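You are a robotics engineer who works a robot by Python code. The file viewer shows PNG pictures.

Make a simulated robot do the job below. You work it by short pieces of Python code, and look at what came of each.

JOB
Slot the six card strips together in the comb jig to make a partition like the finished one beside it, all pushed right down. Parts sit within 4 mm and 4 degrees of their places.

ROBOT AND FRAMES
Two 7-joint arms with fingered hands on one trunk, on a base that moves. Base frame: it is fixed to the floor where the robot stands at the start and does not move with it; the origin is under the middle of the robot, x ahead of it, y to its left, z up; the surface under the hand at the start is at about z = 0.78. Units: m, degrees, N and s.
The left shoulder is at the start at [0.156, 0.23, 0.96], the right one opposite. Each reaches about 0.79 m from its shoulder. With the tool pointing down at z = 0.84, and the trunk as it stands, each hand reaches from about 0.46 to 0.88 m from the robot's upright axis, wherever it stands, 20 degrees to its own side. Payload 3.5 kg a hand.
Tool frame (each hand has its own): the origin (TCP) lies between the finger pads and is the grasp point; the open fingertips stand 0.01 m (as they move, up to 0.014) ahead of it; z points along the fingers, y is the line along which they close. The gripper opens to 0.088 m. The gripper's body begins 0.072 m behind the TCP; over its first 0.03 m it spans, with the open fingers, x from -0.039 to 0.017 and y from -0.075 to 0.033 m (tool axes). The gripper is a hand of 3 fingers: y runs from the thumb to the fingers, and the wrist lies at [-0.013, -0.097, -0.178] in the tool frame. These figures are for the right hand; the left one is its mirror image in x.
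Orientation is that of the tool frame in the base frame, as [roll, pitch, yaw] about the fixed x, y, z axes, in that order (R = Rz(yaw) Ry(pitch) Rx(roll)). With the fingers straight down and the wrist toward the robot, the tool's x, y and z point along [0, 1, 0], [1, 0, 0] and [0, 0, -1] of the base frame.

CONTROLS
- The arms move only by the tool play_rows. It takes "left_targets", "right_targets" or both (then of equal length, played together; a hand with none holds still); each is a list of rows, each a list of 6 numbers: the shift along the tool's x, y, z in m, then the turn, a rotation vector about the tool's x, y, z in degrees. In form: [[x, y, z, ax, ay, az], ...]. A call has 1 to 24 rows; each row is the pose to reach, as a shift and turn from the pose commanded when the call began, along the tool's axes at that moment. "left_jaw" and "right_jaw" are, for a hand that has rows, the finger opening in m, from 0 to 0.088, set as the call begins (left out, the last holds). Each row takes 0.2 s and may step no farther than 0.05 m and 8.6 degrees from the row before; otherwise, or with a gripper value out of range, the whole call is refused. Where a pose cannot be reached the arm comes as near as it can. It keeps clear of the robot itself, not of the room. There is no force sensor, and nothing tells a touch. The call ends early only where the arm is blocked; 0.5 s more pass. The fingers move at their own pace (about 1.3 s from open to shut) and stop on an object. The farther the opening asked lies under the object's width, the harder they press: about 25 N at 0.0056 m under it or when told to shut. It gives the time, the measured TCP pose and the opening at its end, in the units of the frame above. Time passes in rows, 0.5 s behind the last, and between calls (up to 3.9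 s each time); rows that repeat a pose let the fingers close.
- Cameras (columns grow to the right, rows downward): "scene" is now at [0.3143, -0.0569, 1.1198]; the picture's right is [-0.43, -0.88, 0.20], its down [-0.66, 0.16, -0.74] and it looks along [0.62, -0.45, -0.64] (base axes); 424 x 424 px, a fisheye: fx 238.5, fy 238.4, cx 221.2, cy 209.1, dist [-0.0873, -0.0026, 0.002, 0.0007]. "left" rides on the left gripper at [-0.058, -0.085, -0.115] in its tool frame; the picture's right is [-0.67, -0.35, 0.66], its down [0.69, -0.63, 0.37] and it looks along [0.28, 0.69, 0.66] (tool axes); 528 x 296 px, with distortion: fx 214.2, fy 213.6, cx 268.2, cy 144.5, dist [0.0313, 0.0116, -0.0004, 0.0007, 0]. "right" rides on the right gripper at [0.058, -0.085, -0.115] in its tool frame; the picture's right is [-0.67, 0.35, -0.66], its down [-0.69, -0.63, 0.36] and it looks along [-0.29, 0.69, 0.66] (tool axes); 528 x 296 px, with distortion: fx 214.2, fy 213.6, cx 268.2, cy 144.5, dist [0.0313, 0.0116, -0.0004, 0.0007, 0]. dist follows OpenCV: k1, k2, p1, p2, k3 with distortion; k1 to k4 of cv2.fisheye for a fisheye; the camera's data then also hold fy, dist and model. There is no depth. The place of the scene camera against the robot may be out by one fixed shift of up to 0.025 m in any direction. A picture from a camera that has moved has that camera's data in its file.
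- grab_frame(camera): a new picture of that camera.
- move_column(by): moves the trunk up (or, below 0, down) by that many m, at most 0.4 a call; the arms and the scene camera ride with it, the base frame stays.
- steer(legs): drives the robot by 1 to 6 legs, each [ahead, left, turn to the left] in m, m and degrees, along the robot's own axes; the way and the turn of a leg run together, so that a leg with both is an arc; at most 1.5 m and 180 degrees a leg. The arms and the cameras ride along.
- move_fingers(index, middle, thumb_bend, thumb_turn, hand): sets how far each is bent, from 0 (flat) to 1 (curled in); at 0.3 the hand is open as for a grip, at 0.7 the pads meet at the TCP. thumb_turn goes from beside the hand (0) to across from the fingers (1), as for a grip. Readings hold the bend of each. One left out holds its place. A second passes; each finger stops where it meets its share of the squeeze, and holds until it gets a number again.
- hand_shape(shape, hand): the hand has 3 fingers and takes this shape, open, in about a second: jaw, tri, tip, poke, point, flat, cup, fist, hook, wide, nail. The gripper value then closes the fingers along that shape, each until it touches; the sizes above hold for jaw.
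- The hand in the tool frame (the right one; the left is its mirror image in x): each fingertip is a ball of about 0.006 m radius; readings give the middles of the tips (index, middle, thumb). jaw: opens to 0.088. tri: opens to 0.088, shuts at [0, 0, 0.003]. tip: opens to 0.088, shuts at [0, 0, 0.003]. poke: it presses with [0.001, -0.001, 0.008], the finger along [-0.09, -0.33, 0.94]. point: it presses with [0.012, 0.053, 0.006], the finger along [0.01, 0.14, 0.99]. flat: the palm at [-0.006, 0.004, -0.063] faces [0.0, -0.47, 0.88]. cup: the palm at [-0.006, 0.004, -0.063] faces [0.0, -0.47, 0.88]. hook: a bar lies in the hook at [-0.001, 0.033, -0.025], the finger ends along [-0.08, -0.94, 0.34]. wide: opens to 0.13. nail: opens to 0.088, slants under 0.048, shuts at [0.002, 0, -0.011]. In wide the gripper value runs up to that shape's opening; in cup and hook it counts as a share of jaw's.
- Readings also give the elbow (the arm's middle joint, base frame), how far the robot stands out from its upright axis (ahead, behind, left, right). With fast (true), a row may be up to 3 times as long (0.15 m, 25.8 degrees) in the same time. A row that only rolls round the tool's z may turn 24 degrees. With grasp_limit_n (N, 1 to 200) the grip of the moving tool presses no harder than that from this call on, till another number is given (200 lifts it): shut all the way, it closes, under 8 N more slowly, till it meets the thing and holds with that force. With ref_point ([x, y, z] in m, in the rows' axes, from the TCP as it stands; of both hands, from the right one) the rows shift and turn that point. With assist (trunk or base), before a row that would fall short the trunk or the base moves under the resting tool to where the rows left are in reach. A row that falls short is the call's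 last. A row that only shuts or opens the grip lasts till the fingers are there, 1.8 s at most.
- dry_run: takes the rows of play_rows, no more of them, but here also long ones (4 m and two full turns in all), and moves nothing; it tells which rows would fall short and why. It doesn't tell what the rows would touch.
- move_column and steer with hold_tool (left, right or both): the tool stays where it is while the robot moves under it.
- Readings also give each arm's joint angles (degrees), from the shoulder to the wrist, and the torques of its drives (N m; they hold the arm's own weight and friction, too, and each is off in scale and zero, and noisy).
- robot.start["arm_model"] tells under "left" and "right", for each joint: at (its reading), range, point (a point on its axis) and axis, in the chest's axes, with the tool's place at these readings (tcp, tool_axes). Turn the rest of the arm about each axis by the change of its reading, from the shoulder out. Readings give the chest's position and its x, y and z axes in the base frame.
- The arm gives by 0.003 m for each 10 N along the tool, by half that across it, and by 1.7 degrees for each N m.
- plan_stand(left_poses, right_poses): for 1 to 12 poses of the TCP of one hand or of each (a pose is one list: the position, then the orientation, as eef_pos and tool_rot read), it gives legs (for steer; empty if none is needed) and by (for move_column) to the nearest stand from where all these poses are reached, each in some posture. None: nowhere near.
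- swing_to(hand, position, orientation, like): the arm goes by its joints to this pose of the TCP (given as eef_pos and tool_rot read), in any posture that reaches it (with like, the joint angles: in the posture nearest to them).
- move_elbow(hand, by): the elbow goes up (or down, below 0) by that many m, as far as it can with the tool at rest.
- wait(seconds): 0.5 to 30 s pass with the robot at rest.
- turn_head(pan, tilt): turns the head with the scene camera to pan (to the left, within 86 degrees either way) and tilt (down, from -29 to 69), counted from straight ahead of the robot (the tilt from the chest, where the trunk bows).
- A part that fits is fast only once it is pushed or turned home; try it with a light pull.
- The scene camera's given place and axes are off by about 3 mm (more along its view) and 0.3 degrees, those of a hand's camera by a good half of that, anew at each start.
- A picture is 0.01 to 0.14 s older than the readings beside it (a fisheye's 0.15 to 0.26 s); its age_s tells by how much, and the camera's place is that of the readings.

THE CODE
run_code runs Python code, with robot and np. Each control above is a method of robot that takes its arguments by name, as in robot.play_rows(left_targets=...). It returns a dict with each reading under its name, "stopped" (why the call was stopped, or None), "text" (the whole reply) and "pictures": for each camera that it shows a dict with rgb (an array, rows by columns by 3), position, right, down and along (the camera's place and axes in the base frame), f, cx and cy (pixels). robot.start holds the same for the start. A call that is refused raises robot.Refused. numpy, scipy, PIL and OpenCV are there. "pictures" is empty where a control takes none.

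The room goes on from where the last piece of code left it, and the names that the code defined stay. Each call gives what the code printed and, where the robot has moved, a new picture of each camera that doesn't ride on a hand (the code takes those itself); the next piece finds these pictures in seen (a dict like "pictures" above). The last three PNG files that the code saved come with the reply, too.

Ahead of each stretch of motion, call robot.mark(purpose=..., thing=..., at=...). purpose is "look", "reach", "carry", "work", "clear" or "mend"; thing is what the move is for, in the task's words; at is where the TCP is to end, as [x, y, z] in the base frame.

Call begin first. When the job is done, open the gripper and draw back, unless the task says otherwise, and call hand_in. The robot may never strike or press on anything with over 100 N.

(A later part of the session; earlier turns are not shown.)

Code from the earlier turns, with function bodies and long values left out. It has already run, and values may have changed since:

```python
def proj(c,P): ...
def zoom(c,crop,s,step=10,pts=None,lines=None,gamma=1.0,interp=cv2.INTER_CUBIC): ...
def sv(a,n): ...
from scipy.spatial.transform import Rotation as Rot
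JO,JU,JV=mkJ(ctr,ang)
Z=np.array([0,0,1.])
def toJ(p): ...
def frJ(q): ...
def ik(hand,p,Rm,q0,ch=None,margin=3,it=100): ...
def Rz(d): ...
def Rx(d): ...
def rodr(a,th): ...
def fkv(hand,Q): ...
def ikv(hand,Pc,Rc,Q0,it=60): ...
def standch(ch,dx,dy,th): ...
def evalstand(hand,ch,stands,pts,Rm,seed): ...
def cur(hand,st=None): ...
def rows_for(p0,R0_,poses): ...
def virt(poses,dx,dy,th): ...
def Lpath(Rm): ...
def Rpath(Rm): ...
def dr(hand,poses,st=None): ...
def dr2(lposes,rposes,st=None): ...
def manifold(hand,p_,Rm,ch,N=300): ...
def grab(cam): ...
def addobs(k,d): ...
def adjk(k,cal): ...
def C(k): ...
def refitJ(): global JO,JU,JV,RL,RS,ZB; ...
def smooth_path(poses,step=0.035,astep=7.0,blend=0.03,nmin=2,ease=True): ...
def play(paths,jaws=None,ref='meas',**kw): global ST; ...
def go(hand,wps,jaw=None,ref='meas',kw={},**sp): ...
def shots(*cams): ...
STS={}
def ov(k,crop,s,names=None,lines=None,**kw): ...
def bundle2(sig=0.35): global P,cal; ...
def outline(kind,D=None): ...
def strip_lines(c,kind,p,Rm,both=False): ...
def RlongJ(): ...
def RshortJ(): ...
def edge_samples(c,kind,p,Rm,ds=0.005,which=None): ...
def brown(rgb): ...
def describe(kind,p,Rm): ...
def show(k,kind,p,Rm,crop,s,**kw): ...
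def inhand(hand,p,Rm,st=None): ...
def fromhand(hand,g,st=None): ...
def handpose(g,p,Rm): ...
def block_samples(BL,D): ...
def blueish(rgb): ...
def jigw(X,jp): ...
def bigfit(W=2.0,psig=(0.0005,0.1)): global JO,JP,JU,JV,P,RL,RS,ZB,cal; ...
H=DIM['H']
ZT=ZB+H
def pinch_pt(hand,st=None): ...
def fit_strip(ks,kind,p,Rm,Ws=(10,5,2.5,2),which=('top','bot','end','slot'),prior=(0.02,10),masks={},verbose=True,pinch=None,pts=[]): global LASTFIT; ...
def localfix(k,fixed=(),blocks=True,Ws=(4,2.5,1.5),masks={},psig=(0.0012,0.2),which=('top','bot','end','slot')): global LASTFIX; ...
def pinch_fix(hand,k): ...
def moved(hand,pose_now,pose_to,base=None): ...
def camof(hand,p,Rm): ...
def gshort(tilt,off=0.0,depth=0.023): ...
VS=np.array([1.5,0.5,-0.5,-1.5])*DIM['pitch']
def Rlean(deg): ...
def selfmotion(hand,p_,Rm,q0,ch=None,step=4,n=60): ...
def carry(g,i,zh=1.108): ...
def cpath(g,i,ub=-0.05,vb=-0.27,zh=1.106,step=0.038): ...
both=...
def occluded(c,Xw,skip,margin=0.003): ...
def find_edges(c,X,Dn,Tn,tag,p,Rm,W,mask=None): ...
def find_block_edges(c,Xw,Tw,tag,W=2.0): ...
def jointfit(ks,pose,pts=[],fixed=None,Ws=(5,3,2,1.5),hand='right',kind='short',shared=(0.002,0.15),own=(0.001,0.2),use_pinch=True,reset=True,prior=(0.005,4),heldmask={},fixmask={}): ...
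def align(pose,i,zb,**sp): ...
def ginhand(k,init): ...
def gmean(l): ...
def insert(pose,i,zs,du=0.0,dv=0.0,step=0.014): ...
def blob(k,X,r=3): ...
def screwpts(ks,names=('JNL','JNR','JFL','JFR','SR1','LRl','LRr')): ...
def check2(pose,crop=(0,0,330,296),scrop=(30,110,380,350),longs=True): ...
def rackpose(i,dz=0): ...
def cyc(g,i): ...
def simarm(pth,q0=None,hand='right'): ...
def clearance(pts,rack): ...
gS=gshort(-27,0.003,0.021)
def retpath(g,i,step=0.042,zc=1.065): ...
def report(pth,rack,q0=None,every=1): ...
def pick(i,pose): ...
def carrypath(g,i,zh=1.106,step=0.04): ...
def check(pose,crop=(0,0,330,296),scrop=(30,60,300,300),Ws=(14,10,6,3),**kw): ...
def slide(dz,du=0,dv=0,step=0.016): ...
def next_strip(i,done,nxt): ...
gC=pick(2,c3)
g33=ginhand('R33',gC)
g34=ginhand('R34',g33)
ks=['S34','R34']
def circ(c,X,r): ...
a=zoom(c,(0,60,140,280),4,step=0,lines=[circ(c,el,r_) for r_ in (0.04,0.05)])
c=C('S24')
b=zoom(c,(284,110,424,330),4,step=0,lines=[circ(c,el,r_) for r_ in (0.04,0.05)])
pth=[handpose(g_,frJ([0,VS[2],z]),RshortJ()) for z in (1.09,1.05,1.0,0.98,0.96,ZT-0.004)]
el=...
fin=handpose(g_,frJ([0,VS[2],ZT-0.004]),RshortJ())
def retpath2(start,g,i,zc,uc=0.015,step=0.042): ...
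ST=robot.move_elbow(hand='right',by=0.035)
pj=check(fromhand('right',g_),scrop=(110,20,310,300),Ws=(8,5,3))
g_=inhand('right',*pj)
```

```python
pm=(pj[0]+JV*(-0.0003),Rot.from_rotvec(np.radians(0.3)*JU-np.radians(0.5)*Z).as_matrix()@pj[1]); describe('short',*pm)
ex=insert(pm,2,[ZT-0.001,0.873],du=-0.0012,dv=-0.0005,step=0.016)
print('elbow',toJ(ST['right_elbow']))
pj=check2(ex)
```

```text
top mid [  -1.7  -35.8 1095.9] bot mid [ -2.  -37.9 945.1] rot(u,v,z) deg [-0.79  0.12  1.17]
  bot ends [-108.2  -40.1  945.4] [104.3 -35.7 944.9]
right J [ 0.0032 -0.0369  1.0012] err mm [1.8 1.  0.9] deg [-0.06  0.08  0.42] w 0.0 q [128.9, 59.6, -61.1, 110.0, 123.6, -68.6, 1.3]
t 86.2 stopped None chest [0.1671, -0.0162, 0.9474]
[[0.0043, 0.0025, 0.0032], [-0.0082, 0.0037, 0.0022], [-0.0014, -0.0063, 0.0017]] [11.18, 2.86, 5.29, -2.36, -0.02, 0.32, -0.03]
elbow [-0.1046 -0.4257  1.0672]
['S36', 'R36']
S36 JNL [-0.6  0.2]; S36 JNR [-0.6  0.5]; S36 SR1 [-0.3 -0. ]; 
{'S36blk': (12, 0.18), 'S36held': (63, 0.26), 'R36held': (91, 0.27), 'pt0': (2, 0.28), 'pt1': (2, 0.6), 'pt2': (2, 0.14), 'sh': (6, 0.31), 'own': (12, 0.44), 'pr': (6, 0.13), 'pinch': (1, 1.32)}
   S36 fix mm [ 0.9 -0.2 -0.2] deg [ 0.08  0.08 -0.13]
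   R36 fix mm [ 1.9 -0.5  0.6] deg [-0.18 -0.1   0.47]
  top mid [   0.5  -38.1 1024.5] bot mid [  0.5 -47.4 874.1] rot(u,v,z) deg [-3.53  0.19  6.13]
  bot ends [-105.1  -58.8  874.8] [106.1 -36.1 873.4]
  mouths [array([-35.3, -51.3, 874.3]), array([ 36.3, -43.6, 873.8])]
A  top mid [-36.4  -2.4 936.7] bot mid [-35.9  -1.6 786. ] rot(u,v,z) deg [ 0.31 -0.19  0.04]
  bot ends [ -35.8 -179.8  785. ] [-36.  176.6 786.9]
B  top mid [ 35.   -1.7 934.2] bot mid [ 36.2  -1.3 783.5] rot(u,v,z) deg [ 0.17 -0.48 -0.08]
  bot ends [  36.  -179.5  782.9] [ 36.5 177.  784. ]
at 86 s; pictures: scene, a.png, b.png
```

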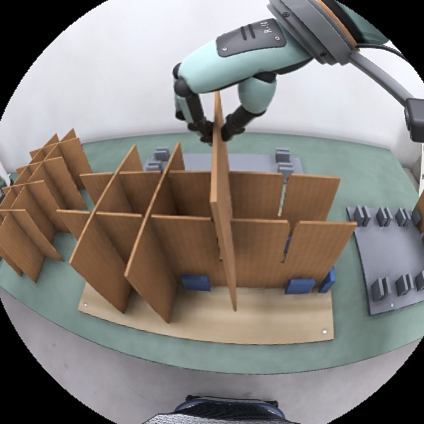

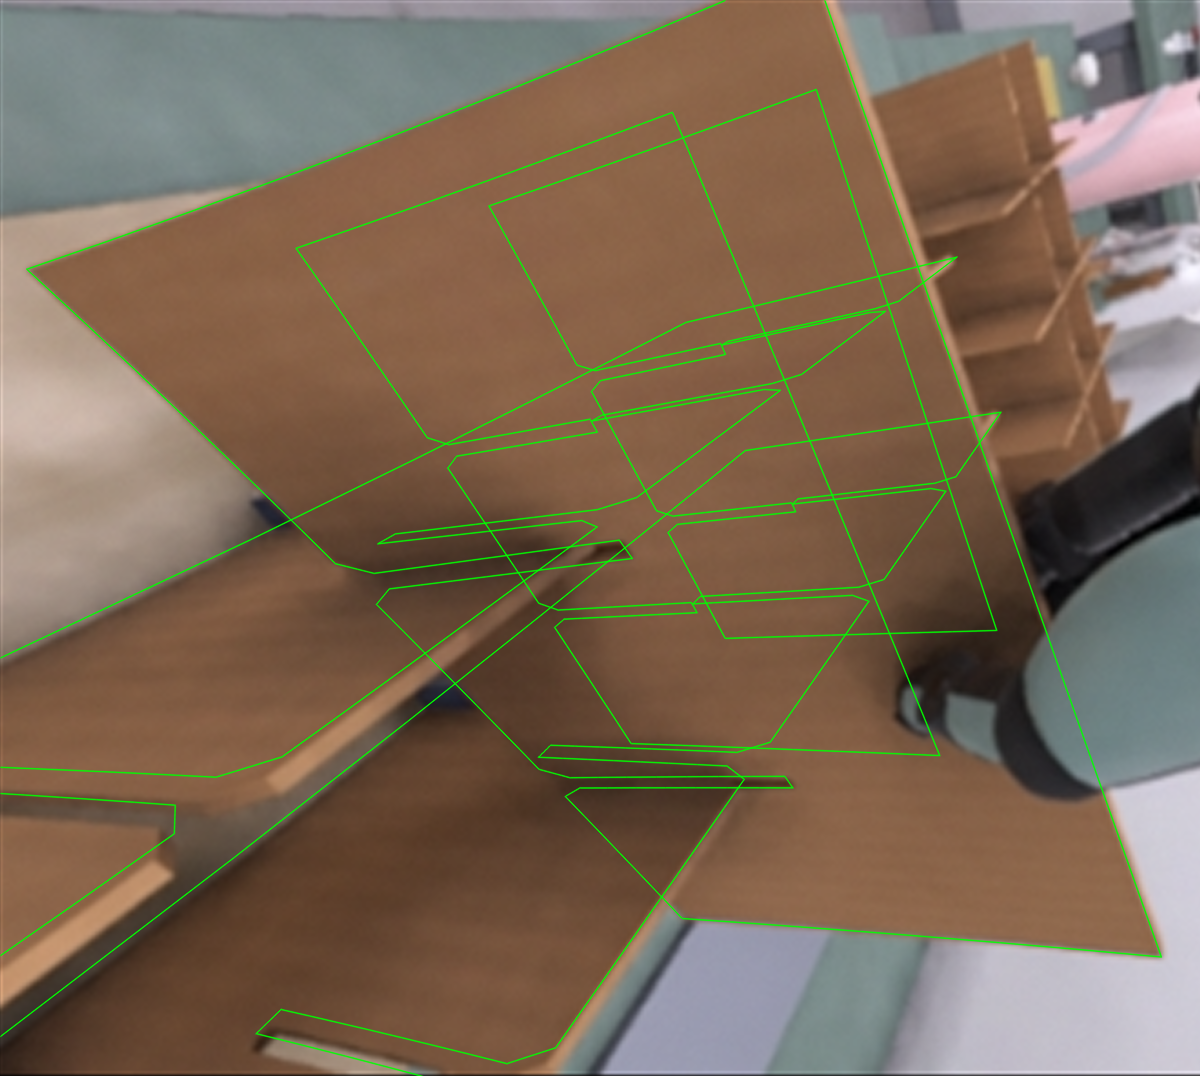

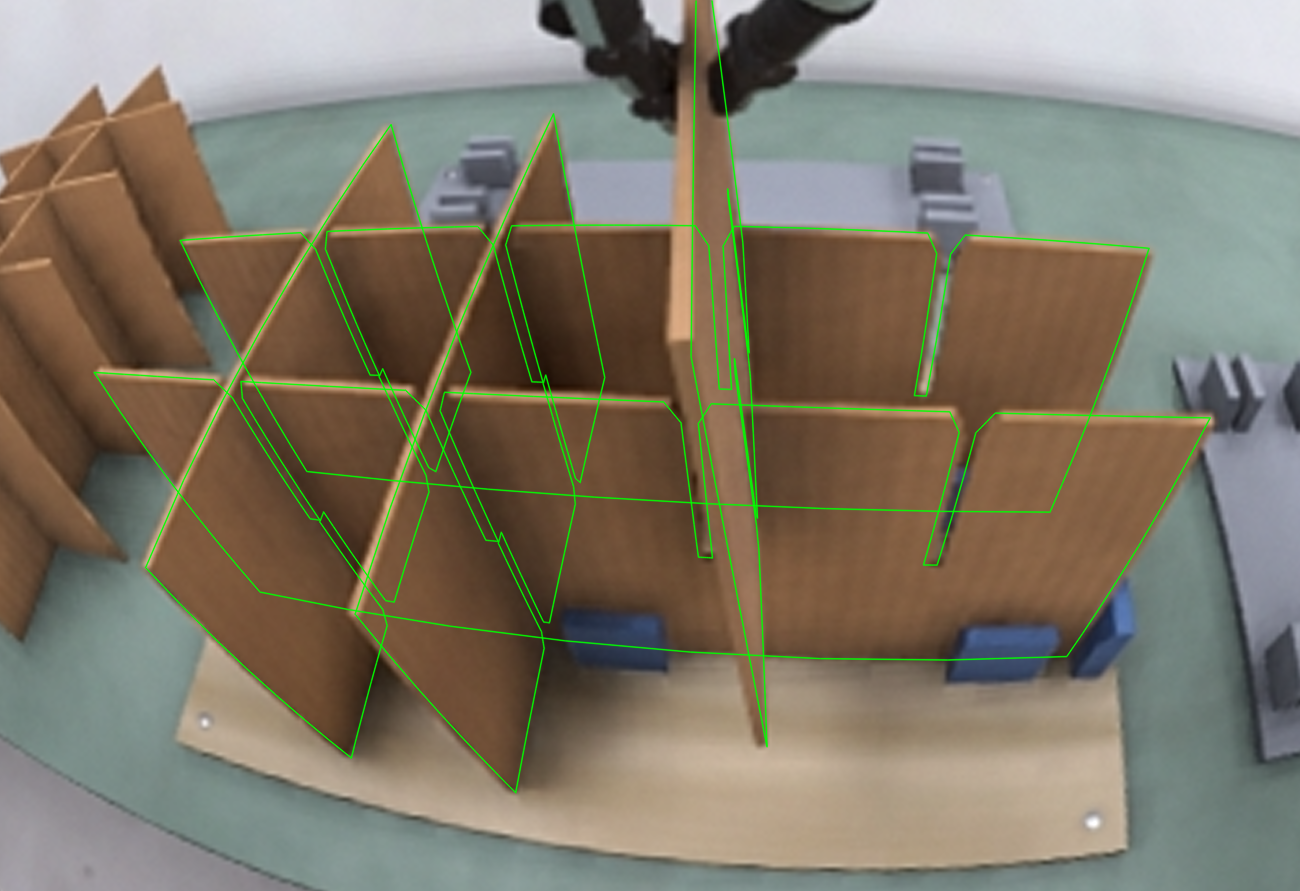

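```python
import inspect
print(pj)
print(cur('right'))
```

```text
(array([ 0.5729, -0.0424,  1.0245]), array([[ 0.9999,  0.0131,  0.0074],
       [-0.0135,  0.998 ,  0.0612],
       [-0.0066, -0.0613,  0.9981]]))
(array([ 0.5757, -0.0415,  1.0012]), array([[-0.9001, -0.0002,  0.4356],
       [ 0.0409,  0.9956,  0.0849],
       [-0.4337,  0.0942, -0.8961]]))
at 86 s; pictures: none, as the robot has not moved
```

```python
pj=check2(pj)
g_=inhand('right',*pj); print('in hand',g_[0]*1000,np.degrees(Rot.from_matrix(g_[1]@gS[1].T).as_rotvec()))
tg=moved('right',pj,(frJ([0,VS[2],0.873+H]),RshortJ()))
print('target',toJ(tg[0]),np.degrees(Rot.from_matrix(tg[1]@cur('right')[1].T).as_rotvec())@np.array([JU,JV,Z]).T)
print(ST['right_fingertips'])
```

```text
['S37', 'R37']
S37 JNL [-0.6  0.2]; S37 JNR [-0.6  0.5]; S37 SR1 [-0.4 -0. ]; 
{'S37blk': (12, 0.25), 'S37held': (64, 0.28), 'R37held': (91, 0.27), 'pt0': (2, 0.27), 'pt1': (2, 0.61), 'pt2': (2, 0.16), 'sh': (6, 0.3), 'own': (12, 0.47), 'pr': (6, 0.13), 'pinch': (1, 1.32)}
   S37 fix mm [ 0.9 -0.2 -0.2] deg [ 0.07  0.08 -0.13]
   R37 fix mm [ 1.9 -0.5  0.7] deg [-0.18 -0.1   0.47]
  top mid [   0.6  -38.1 1024.6] bot mid [  0.6 -47.4 874.2] rot(u,v,z) deg [-3.53  0.19  6.14]
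  bot ends [-105.1  -58.7  874.9] [106.2 -36.  873.5]
  mouths [array([-35.2, -51.2, 874.4]), array([ 36.3, -43.5, 873.9])]
A  top mid [-36.5  -2.3 936.8] bot mid [-35.9  -1.5 786. ] rot(u,v,z) deg [ 0.3  -0.21  0.04]
  bot ends [ -35.8 -179.8  785.1] [-36.  176.7 787. ]
B  top mid [ 35.   -1.7 934.2] bot mid [ 36.3  -1.2 783.5] rot(u,v,z) deg [ 0.17 -0.48 -0.09]
  bot ends [  36.  -179.5  783. ] [ 36.5 177.  784. ]
in hand [ -7.7584   1.2945 -22.2702] [ 1.5217 -0.7179 -1.8051]
target [ 0.0029 -0.0336  1.0004] [ 3.5271 -0.1942 -6.1399]
[[0.0043, 0.0025, 0.0032], [-0.0082, 0.0037, 0.0022], [-0.0014, -0.0063, 0.0017]]
at 86 s; pictures: a.png, b.png
```

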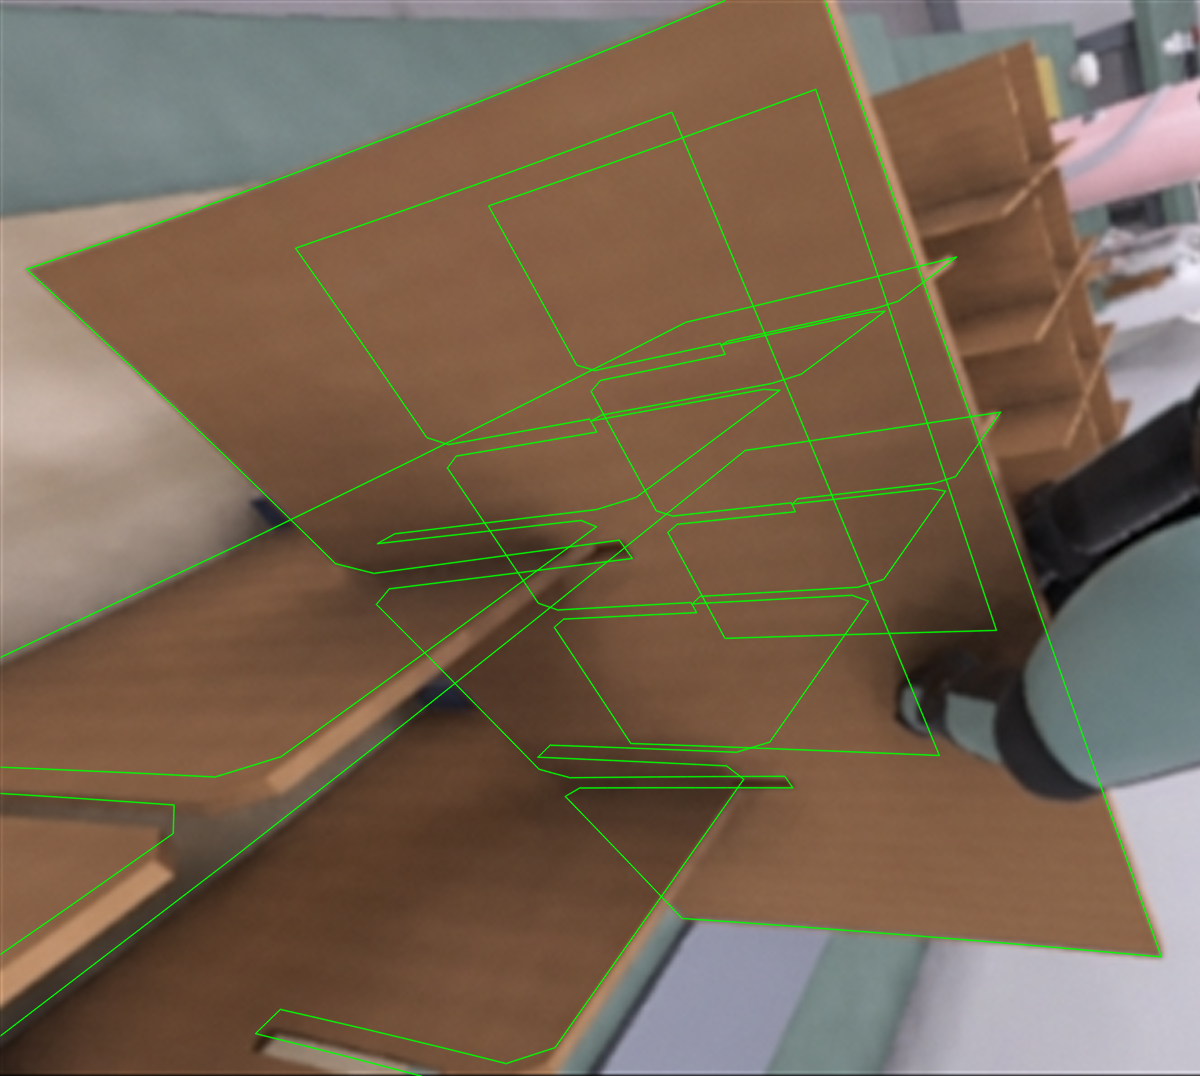

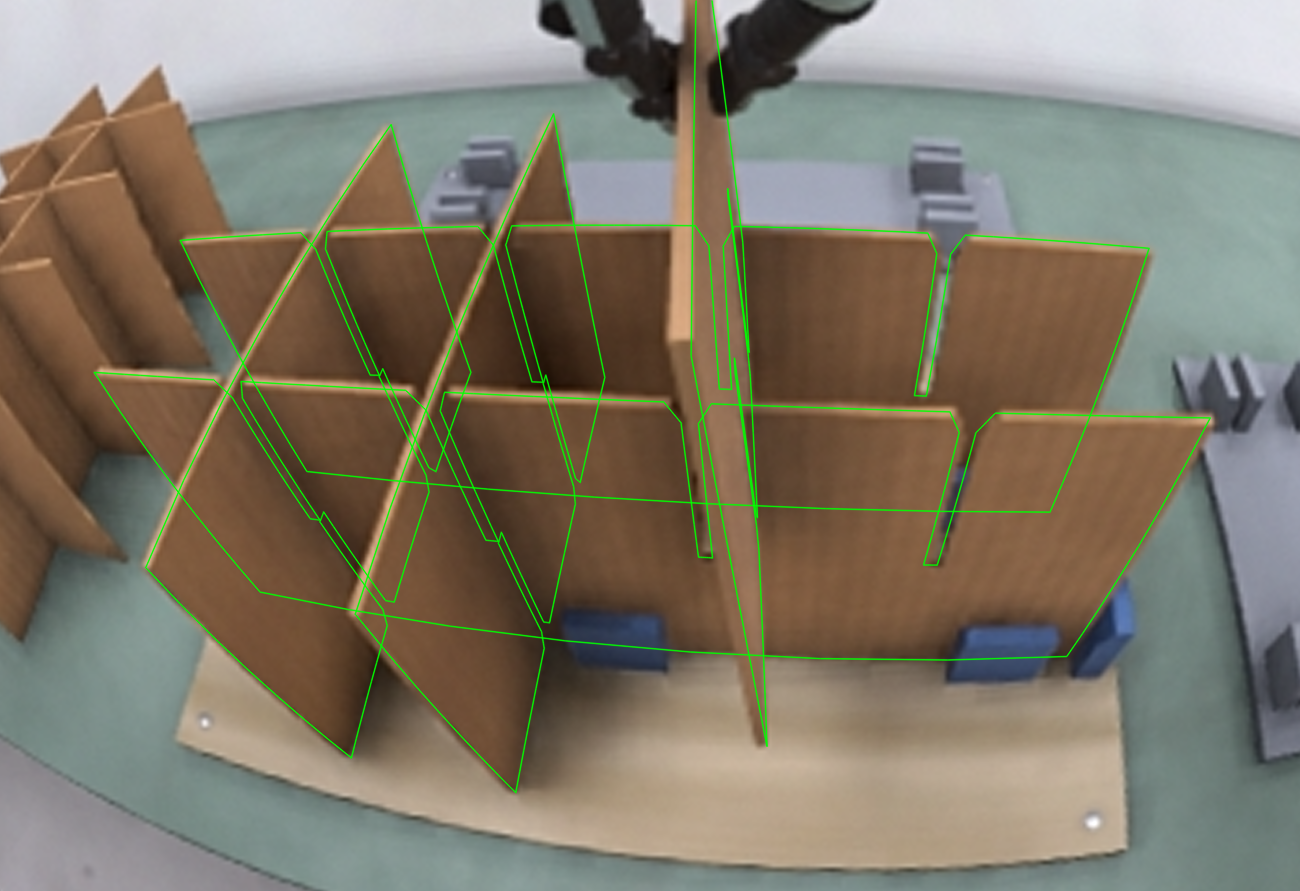

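```python
tg=moved('right',pj,(frJ([0,VS[2],0.874+H]),RshortJ()))
robot.mark(purpose='mend',thing='third short card strip',at=[float(x) for x in tg[0]])
ex=align(pj,2,0.874,step=0.006,astep=1.6)
pj=check2(ex)
g_=inhand('right',*pj); print('in hand',g_[0]*1000,np.degrees(Rot.from_matrix(g_[1]@gS[1].T).as_rotvec()))
```

```text
right J [ 0.0013 -0.0352  1.0004] err mm [-1.5 -1.6 -1. ] deg [-0.12 -0.28 -0.  ] w 0.0 q [129.8, 60.8, -62.5, 113.6, 115.5, -64.7, 11.0]
t 87.5 stopped None chest [0.1671, -0.0162, 0.9474]
[[0.0043, 0.0025, 0.0032], [-0.0082, 0.0037, 0.0022], [-0.0014, -0.0063, 0.0017]] [10.72, 2.17, 5.09, -2.16, -0.23, 0.32, 0.02]
['S38', 'R38']
S38 JNL [-0.6  0.1]; S38 JNR [-0.5  0.2]; S38 SR1 [-0.4 -0.2]; 
{'S38blk': (11, 0.2), 'S38held': (61, 0.21), 'R38blk': (3, 0.07), 'R38held': (94, 0.29), 'pt0': (2, 0.25), 'pt1': (2, 0.41), 'pt2': (2, 0.04), 'sh': (6, 0.31), 'own': (12, 0.56), 'pr': (6, 0.15), 'pinch': (1, 0.98)}
   S38 fix mm [-0.2  0.7 -0.2] deg [-0.02 -0.06 -0.17]
   R38 fix mm [-0.5 -1.  -1.8] deg [-0.11  0.06  0.55]
  top mid [  -0.8  -36.1 1023.9] bot mid [ -1.4 -36.  873.1] rot(u,v,z) deg [0.01 0.23 0.23]
  bot ends [-107.7  -36.5  873.6] [104.8 -35.6 872.7]
  mouths [array([-37.4, -36.2, 873.3]), array([ 34.5, -35.9, 873. ])]
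A  top mid [-37.   -1.9 937. ] bot mid [-36.   -1.3 786.3] rot(u,v,z) deg [ 0.23 -0.37  0.01]
  bot ends [ -36.  -179.5  785.5] [-36.1 177.  787. ]
B  top mid [ 34.7  -1.6 935.5] bot mid [ 34.4   0.1 784.7] rot(u,v,z) deg [ 0.61  0.11 -0.17]
  bot ends [  33.9 -178.2  782.8] [ 34.9 178.3 786.6]
in hand [ -8.4825   2.7507 -21.8863] [ 1.3171 -0.1868 -1.8897]
at 88 s; pictures: scene, a.png, b.png
```

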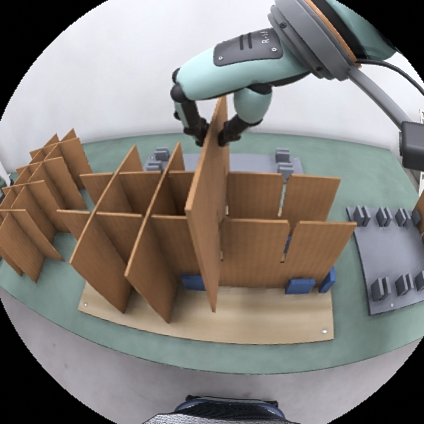

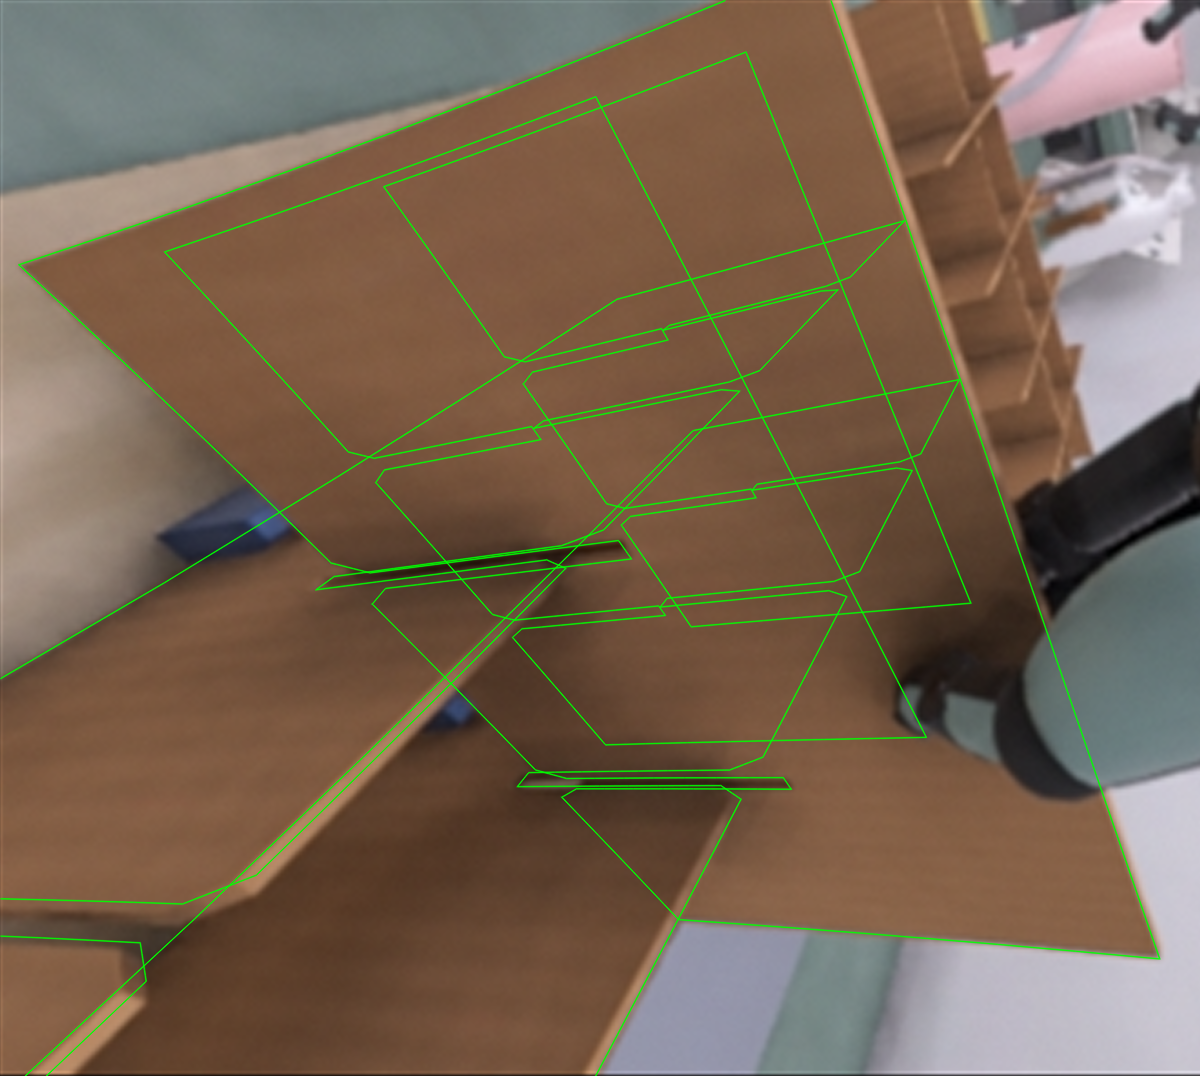

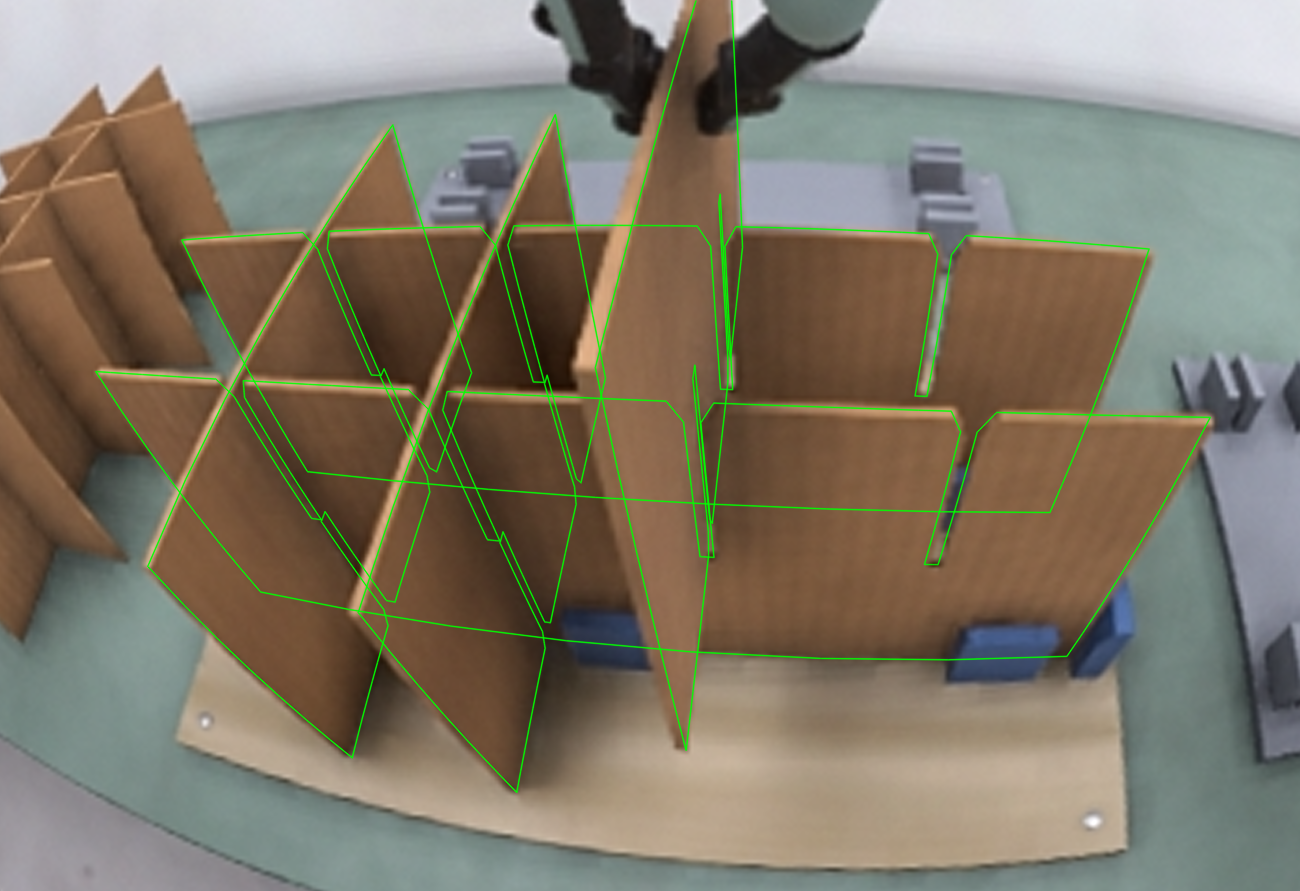

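```python
robot.mark(purpose='work',thing='third short card strip',at=[float(x) for x in cur('right')[0]+[0,0,-0.088]])
p0_,R0_=cur('right')
slide(-0.028,dv=-0.0008,step=0.010)
ex=(pj[0]+(cur('right')[0]-p0_),pj[1])
pj=check2(ex)
g_=inhand('right',*pj); print('in hand',g_[0]*1000,np.degrees(Rot.from_matrix(g_[1]@gS[1].T).as_rotvec()))
```

```text
right J [ 0.0024 -0.0364  0.974 ] err mm [ 1.  -0.4  1.6] deg [ 0.  -0.   0.1] w 0.0 q [126.5, 61.2, -63.3, 117.0, 110.4, -62.1, 12.3]
t 89.0 stopped None chest [0.1671, -0.0162, 0.9474]
[[0.0043, 0.0025, 0.0032], [-0.0082, 0.0037, 0.0022], [-0.0014, -0.0063, 0.0017]] [10.72, 2.85, 5.28, -2.26, -0.09, 0.33, -0.04] elbow [-0.1058 -0.4331  1.0589]
['S39', 'R39']
S39 JNL [-0.7  0.2]; S39 JNR [-0.6  0.3]; S39 SR1 [-0.4 -0.2]; 
{'S39blk': (11, 0.1), 'S39held': (50, 0.25), 'R39blk': (1, 0.42), 'R39held': (83, 0.29), 'pt0': (2, 0.11), 'pt1': (2, 0.36), 'pt2': (2, 0.22), 'sh': (6, 0.04), 'own': (12, 0.19), 'pr': (6, 0.09), 'pinch': (1, 2.26)}
   S39 fix mm [ 0.1  0.1 -0.4] deg [ 0.03 -0.04 -0.1 ]
   R39 fix mm [-0.2 -0.2 -0.8] deg [-0.05  0.05  0.11]
  top mid [ -0.6 -36.4 996.7] bot mid [ -0.7 -35.3 845.9] rot(u,v,z) deg [ 0.41  0.04 -0.4 ]
  bot ends [-106.9  -34.5  846. ] [105.6 -36.  845.8]
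  mouths [array([-36.7, -35. , 845.9]), array([ 35.3, -35.5, 845.9])]
A  top mid [-35.8  -1.2 936.9] bot mid [-36.1  -0.3 786.2] rot(u,v,z) deg [0.34 0.09 0.12]
  bot ends [ -35.7 -178.5  785.1] [-36.4 177.9 787.2]
B  top mid [ 36.   -0.8 934.5] bot mid [ 36.4  -0.8 783.8] rot(u,v,z) deg [-0.01 -0.18 -0.07]
  bot ends [  36.2 -179.   783.8] [ 36.7 177.4 783.7]
in hand [ -7.3437   3.5042 -21.371 ] [ 1.2794 -0.4854 -1.0856]
at 89 s; pictures: scene, a.png, b.png
```

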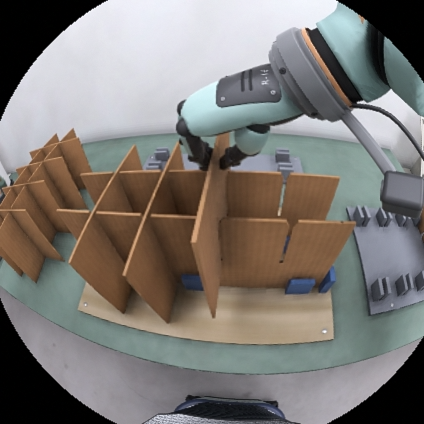

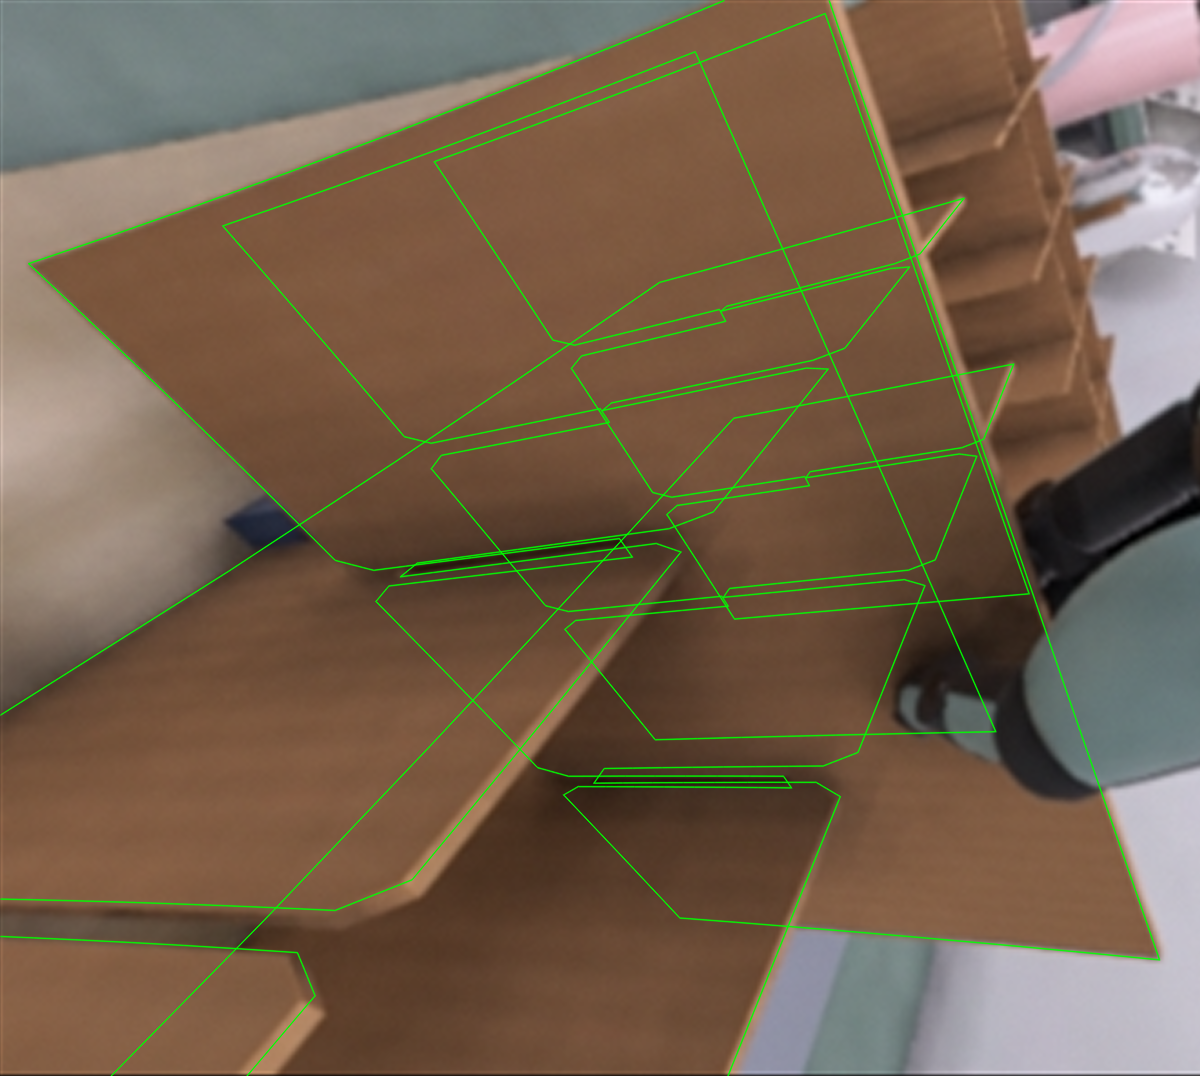

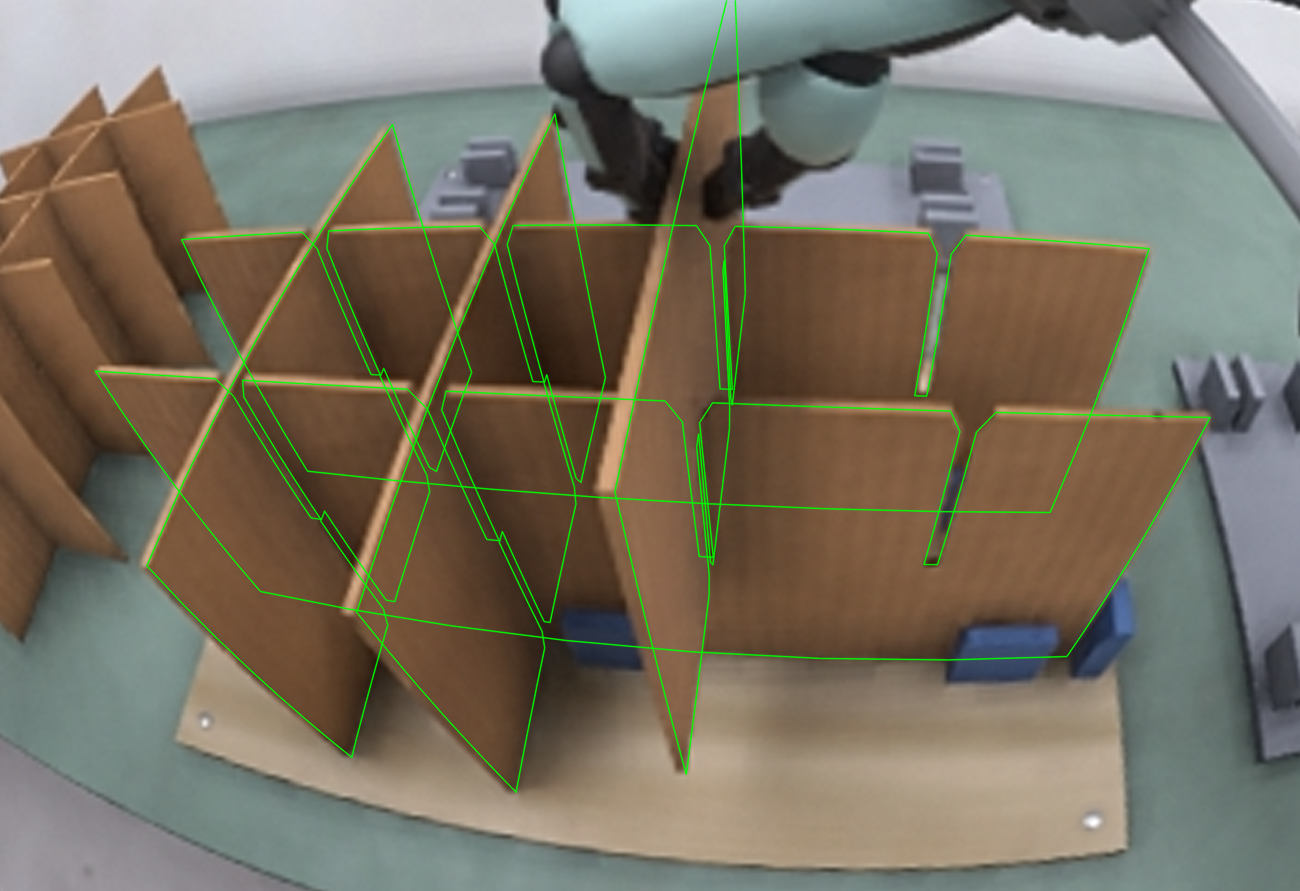

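```python
p0_,R0_=cur('right'); zb=toJ(pj[0])[2]-H
slide(-(zb-0.7868)-0.0025,dv=-0.0004,step=0.014)
ex=(frJ([0,VS[2],0.9375]),RshortJ())
pj=check2(ex)
g_=inhand('right',*pj); print('in hand',g_[0]*1000,np.degrees(Rot.from_matrix(g_[1]@gS[1].T).as_rotvec()))
```

```text
right J [ 0.0019 -0.0363  0.9132] err mm [-0.5  0.4  0.8] deg [ 0.17 -0.21  0.09] w 0.0 q [119.5, 61.0, -66.7, 122.9, 97.2, -56.5, 15.9]
t 90.6 stopped None chest [0.1649, -0.018, 0.9478]
[[0.0043, 0.0025, 0.0032], [-0.0096, 0.0038, 0.0032], [0.0007, -0.0058, 0.0022]] [8.04, 1.73, 2.83, -0.26, 0.62, 0.0, 0.06] elbow [-0.1019 -0.4427  1.0305]
['S40', 'R40']
S40 JNL [-0.4 -0.1]; S40 JNR [-0.7  0.3]; S40 SR1 [-0.5 -0. ]; 
{'S40blk': (6, 0.19), 'S40held': (41, 0.17), 'R40held': (65, 0.41), 'pt0': (2, 0.08), 'pt1': (2, 0.29), 'pt2': (2, 0.14), 'sh': (6, 0.13), 'own': (12, 0.17), 'pr': (6, 0.2), 'pinch': (1, 0.09)}
   S40 fix mm [0.3 0.5 0.1] deg [-0.04  0.05 -0.03]
   R40 fix mm [ 0.8  0.4 -0.1] deg [ 0.09 -0.05  0.01]
  top mid [  0.  -36.8 938.2] bot mid [  0.2 -35.  787.5] rot(u,v,z) deg [ 0.69 -0.06 -2.4 ]
  bot ends [-105.9  -30.6  787.4] [106.4 -39.5 787.6]
  mouths [array([-35.7, -33.5, 787.5]), array([ 36.2, -36.5, 787.5])]
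A  top mid [-36.7   0.4 936.9] bot mid [-36.4   1.1 786.1] rot(u,v,z) deg [ 0.26 -0.13  0.14]
  bot ends [ -35.9 -177.1  785.3] [-36.8 179.3 786.9]
B  top mid [ 35.8  -0.1 936.8] bot mid [ 36.8  -3.4 786.1] rot(u,v,z) deg [-1.23 -0.38  0.33]
  bot ends [  37.8 -181.5  789.9] [ 35.8 174.8 782.3]
in hand [ -9.507    3.415  -22.9934] [ 2.1258 -0.6684  0.8247]
at 91 s; pictures: scene, a.png, b.png
```

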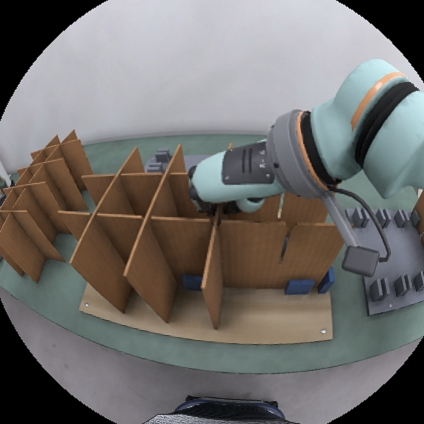

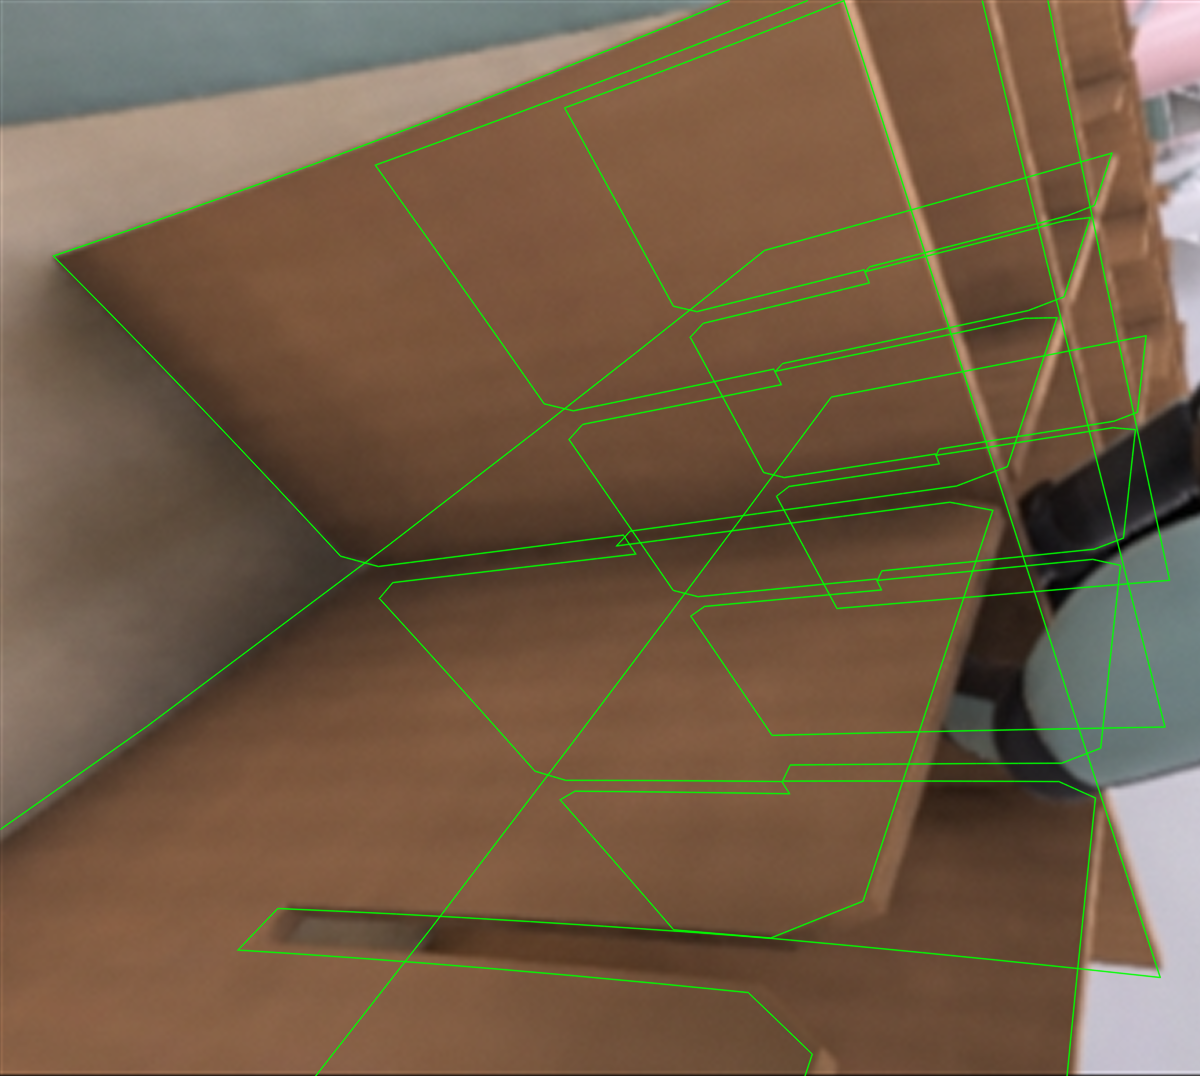

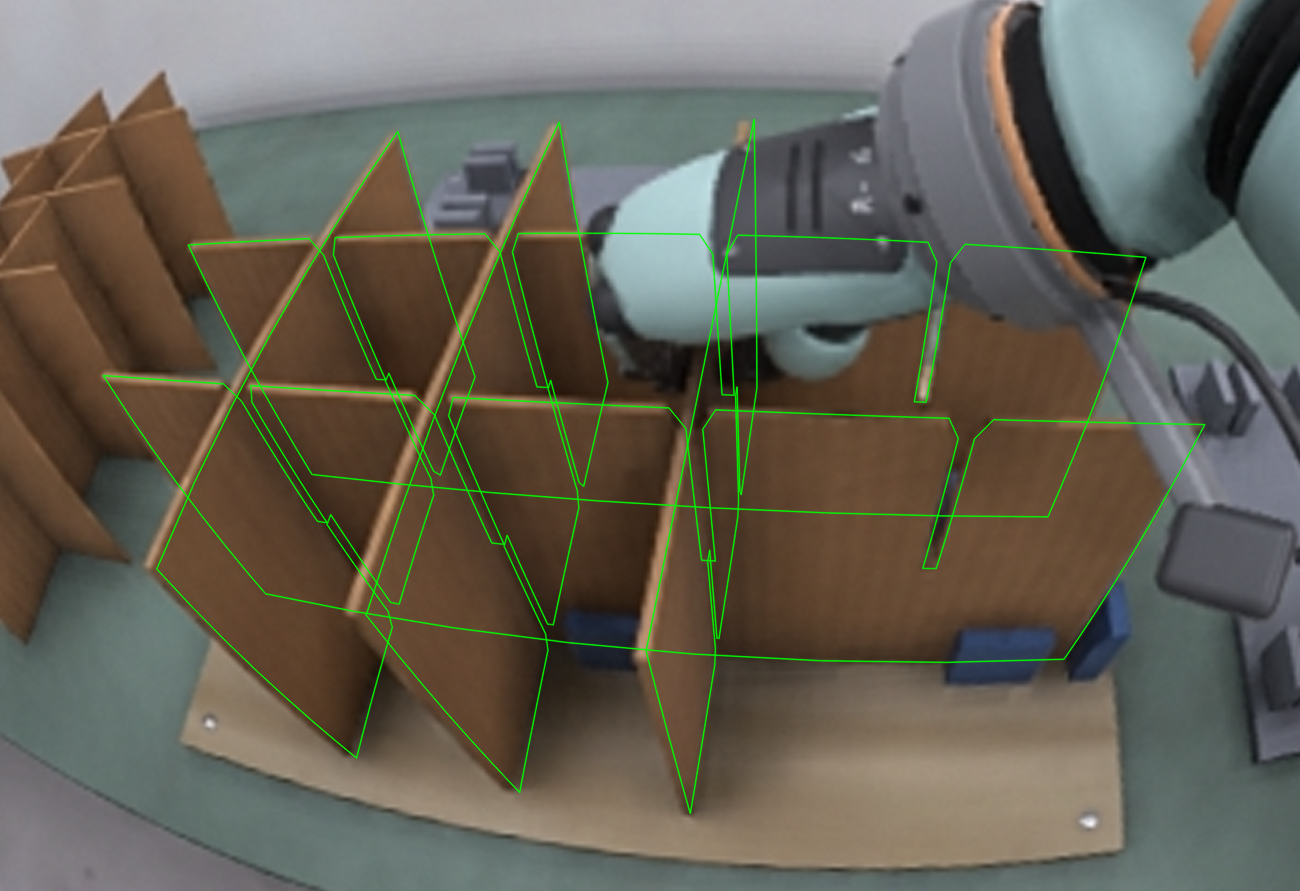

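```python
p_,R_=cur('right'); Rz_=Rot.from_rotvec([0,0,np.radians(2.6)]).as_matrix()
play({'right':[(p_+JV*(-0.0003)+[0,0,-0.0005],Rz_@R_)]})
pj=check2((frJ([0,VS[2],0.9378]),RshortJ()))
g_=inhand('right',*pj); print('in hand',g_[0]*1000,np.degrees(Rot.from_matrix(g_[1]@gS[1].T).as_rotvec()))
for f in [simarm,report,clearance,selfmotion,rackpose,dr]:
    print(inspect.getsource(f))
```

```text
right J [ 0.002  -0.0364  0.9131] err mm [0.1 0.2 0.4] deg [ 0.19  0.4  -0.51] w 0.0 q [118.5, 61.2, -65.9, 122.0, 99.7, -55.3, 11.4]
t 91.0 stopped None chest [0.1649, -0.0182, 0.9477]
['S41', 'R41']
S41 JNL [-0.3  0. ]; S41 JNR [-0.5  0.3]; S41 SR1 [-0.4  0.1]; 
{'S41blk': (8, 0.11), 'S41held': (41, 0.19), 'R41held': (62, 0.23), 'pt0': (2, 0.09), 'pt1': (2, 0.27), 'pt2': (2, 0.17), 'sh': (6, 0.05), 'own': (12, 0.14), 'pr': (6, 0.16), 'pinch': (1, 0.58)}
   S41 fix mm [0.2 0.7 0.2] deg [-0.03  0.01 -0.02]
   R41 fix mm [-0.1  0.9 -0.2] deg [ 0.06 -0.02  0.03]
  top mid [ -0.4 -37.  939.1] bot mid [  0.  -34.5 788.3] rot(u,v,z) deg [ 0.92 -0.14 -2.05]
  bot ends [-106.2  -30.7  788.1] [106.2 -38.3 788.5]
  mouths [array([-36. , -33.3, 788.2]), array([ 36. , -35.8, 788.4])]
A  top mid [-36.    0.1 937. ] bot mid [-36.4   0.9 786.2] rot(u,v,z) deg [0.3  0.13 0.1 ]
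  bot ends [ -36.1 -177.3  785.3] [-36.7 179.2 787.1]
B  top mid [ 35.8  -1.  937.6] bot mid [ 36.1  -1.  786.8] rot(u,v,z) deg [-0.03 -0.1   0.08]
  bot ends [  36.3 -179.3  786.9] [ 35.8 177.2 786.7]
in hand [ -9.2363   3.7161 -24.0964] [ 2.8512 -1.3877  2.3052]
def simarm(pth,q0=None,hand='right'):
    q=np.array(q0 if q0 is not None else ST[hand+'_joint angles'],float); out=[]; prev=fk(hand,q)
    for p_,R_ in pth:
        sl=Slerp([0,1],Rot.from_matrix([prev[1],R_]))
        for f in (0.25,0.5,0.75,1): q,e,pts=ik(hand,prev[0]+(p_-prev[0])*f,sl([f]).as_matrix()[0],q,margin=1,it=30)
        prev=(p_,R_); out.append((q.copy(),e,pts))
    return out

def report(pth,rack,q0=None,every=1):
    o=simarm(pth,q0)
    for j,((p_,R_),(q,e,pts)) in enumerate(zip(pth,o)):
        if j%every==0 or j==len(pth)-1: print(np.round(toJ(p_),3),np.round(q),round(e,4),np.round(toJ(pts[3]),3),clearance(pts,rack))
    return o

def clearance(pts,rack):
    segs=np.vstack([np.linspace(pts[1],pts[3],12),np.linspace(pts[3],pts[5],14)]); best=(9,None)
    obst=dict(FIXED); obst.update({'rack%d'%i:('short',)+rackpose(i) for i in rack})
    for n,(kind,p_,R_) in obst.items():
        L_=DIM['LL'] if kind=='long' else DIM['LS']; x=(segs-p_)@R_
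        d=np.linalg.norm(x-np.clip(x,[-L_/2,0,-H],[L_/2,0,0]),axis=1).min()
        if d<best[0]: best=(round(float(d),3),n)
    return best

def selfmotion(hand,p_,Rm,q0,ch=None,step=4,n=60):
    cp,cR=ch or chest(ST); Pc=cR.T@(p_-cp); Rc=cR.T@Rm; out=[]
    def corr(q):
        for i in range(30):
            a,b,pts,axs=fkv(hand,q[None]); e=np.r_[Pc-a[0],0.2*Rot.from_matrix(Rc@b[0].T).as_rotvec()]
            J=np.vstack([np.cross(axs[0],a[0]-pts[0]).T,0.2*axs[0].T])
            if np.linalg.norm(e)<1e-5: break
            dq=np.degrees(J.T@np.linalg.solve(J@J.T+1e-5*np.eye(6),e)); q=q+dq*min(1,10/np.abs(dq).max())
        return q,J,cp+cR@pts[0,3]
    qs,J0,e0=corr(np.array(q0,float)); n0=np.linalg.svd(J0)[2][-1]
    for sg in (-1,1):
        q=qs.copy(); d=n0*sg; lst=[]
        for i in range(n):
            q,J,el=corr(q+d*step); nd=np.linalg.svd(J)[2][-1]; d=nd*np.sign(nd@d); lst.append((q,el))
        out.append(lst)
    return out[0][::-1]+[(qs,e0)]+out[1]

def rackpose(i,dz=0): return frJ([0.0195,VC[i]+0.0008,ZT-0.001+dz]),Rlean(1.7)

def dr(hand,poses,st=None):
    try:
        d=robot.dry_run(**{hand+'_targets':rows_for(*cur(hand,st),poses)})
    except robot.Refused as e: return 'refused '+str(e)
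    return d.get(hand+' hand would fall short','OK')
at 91 s; pictures: scene, a.png, b.png
```

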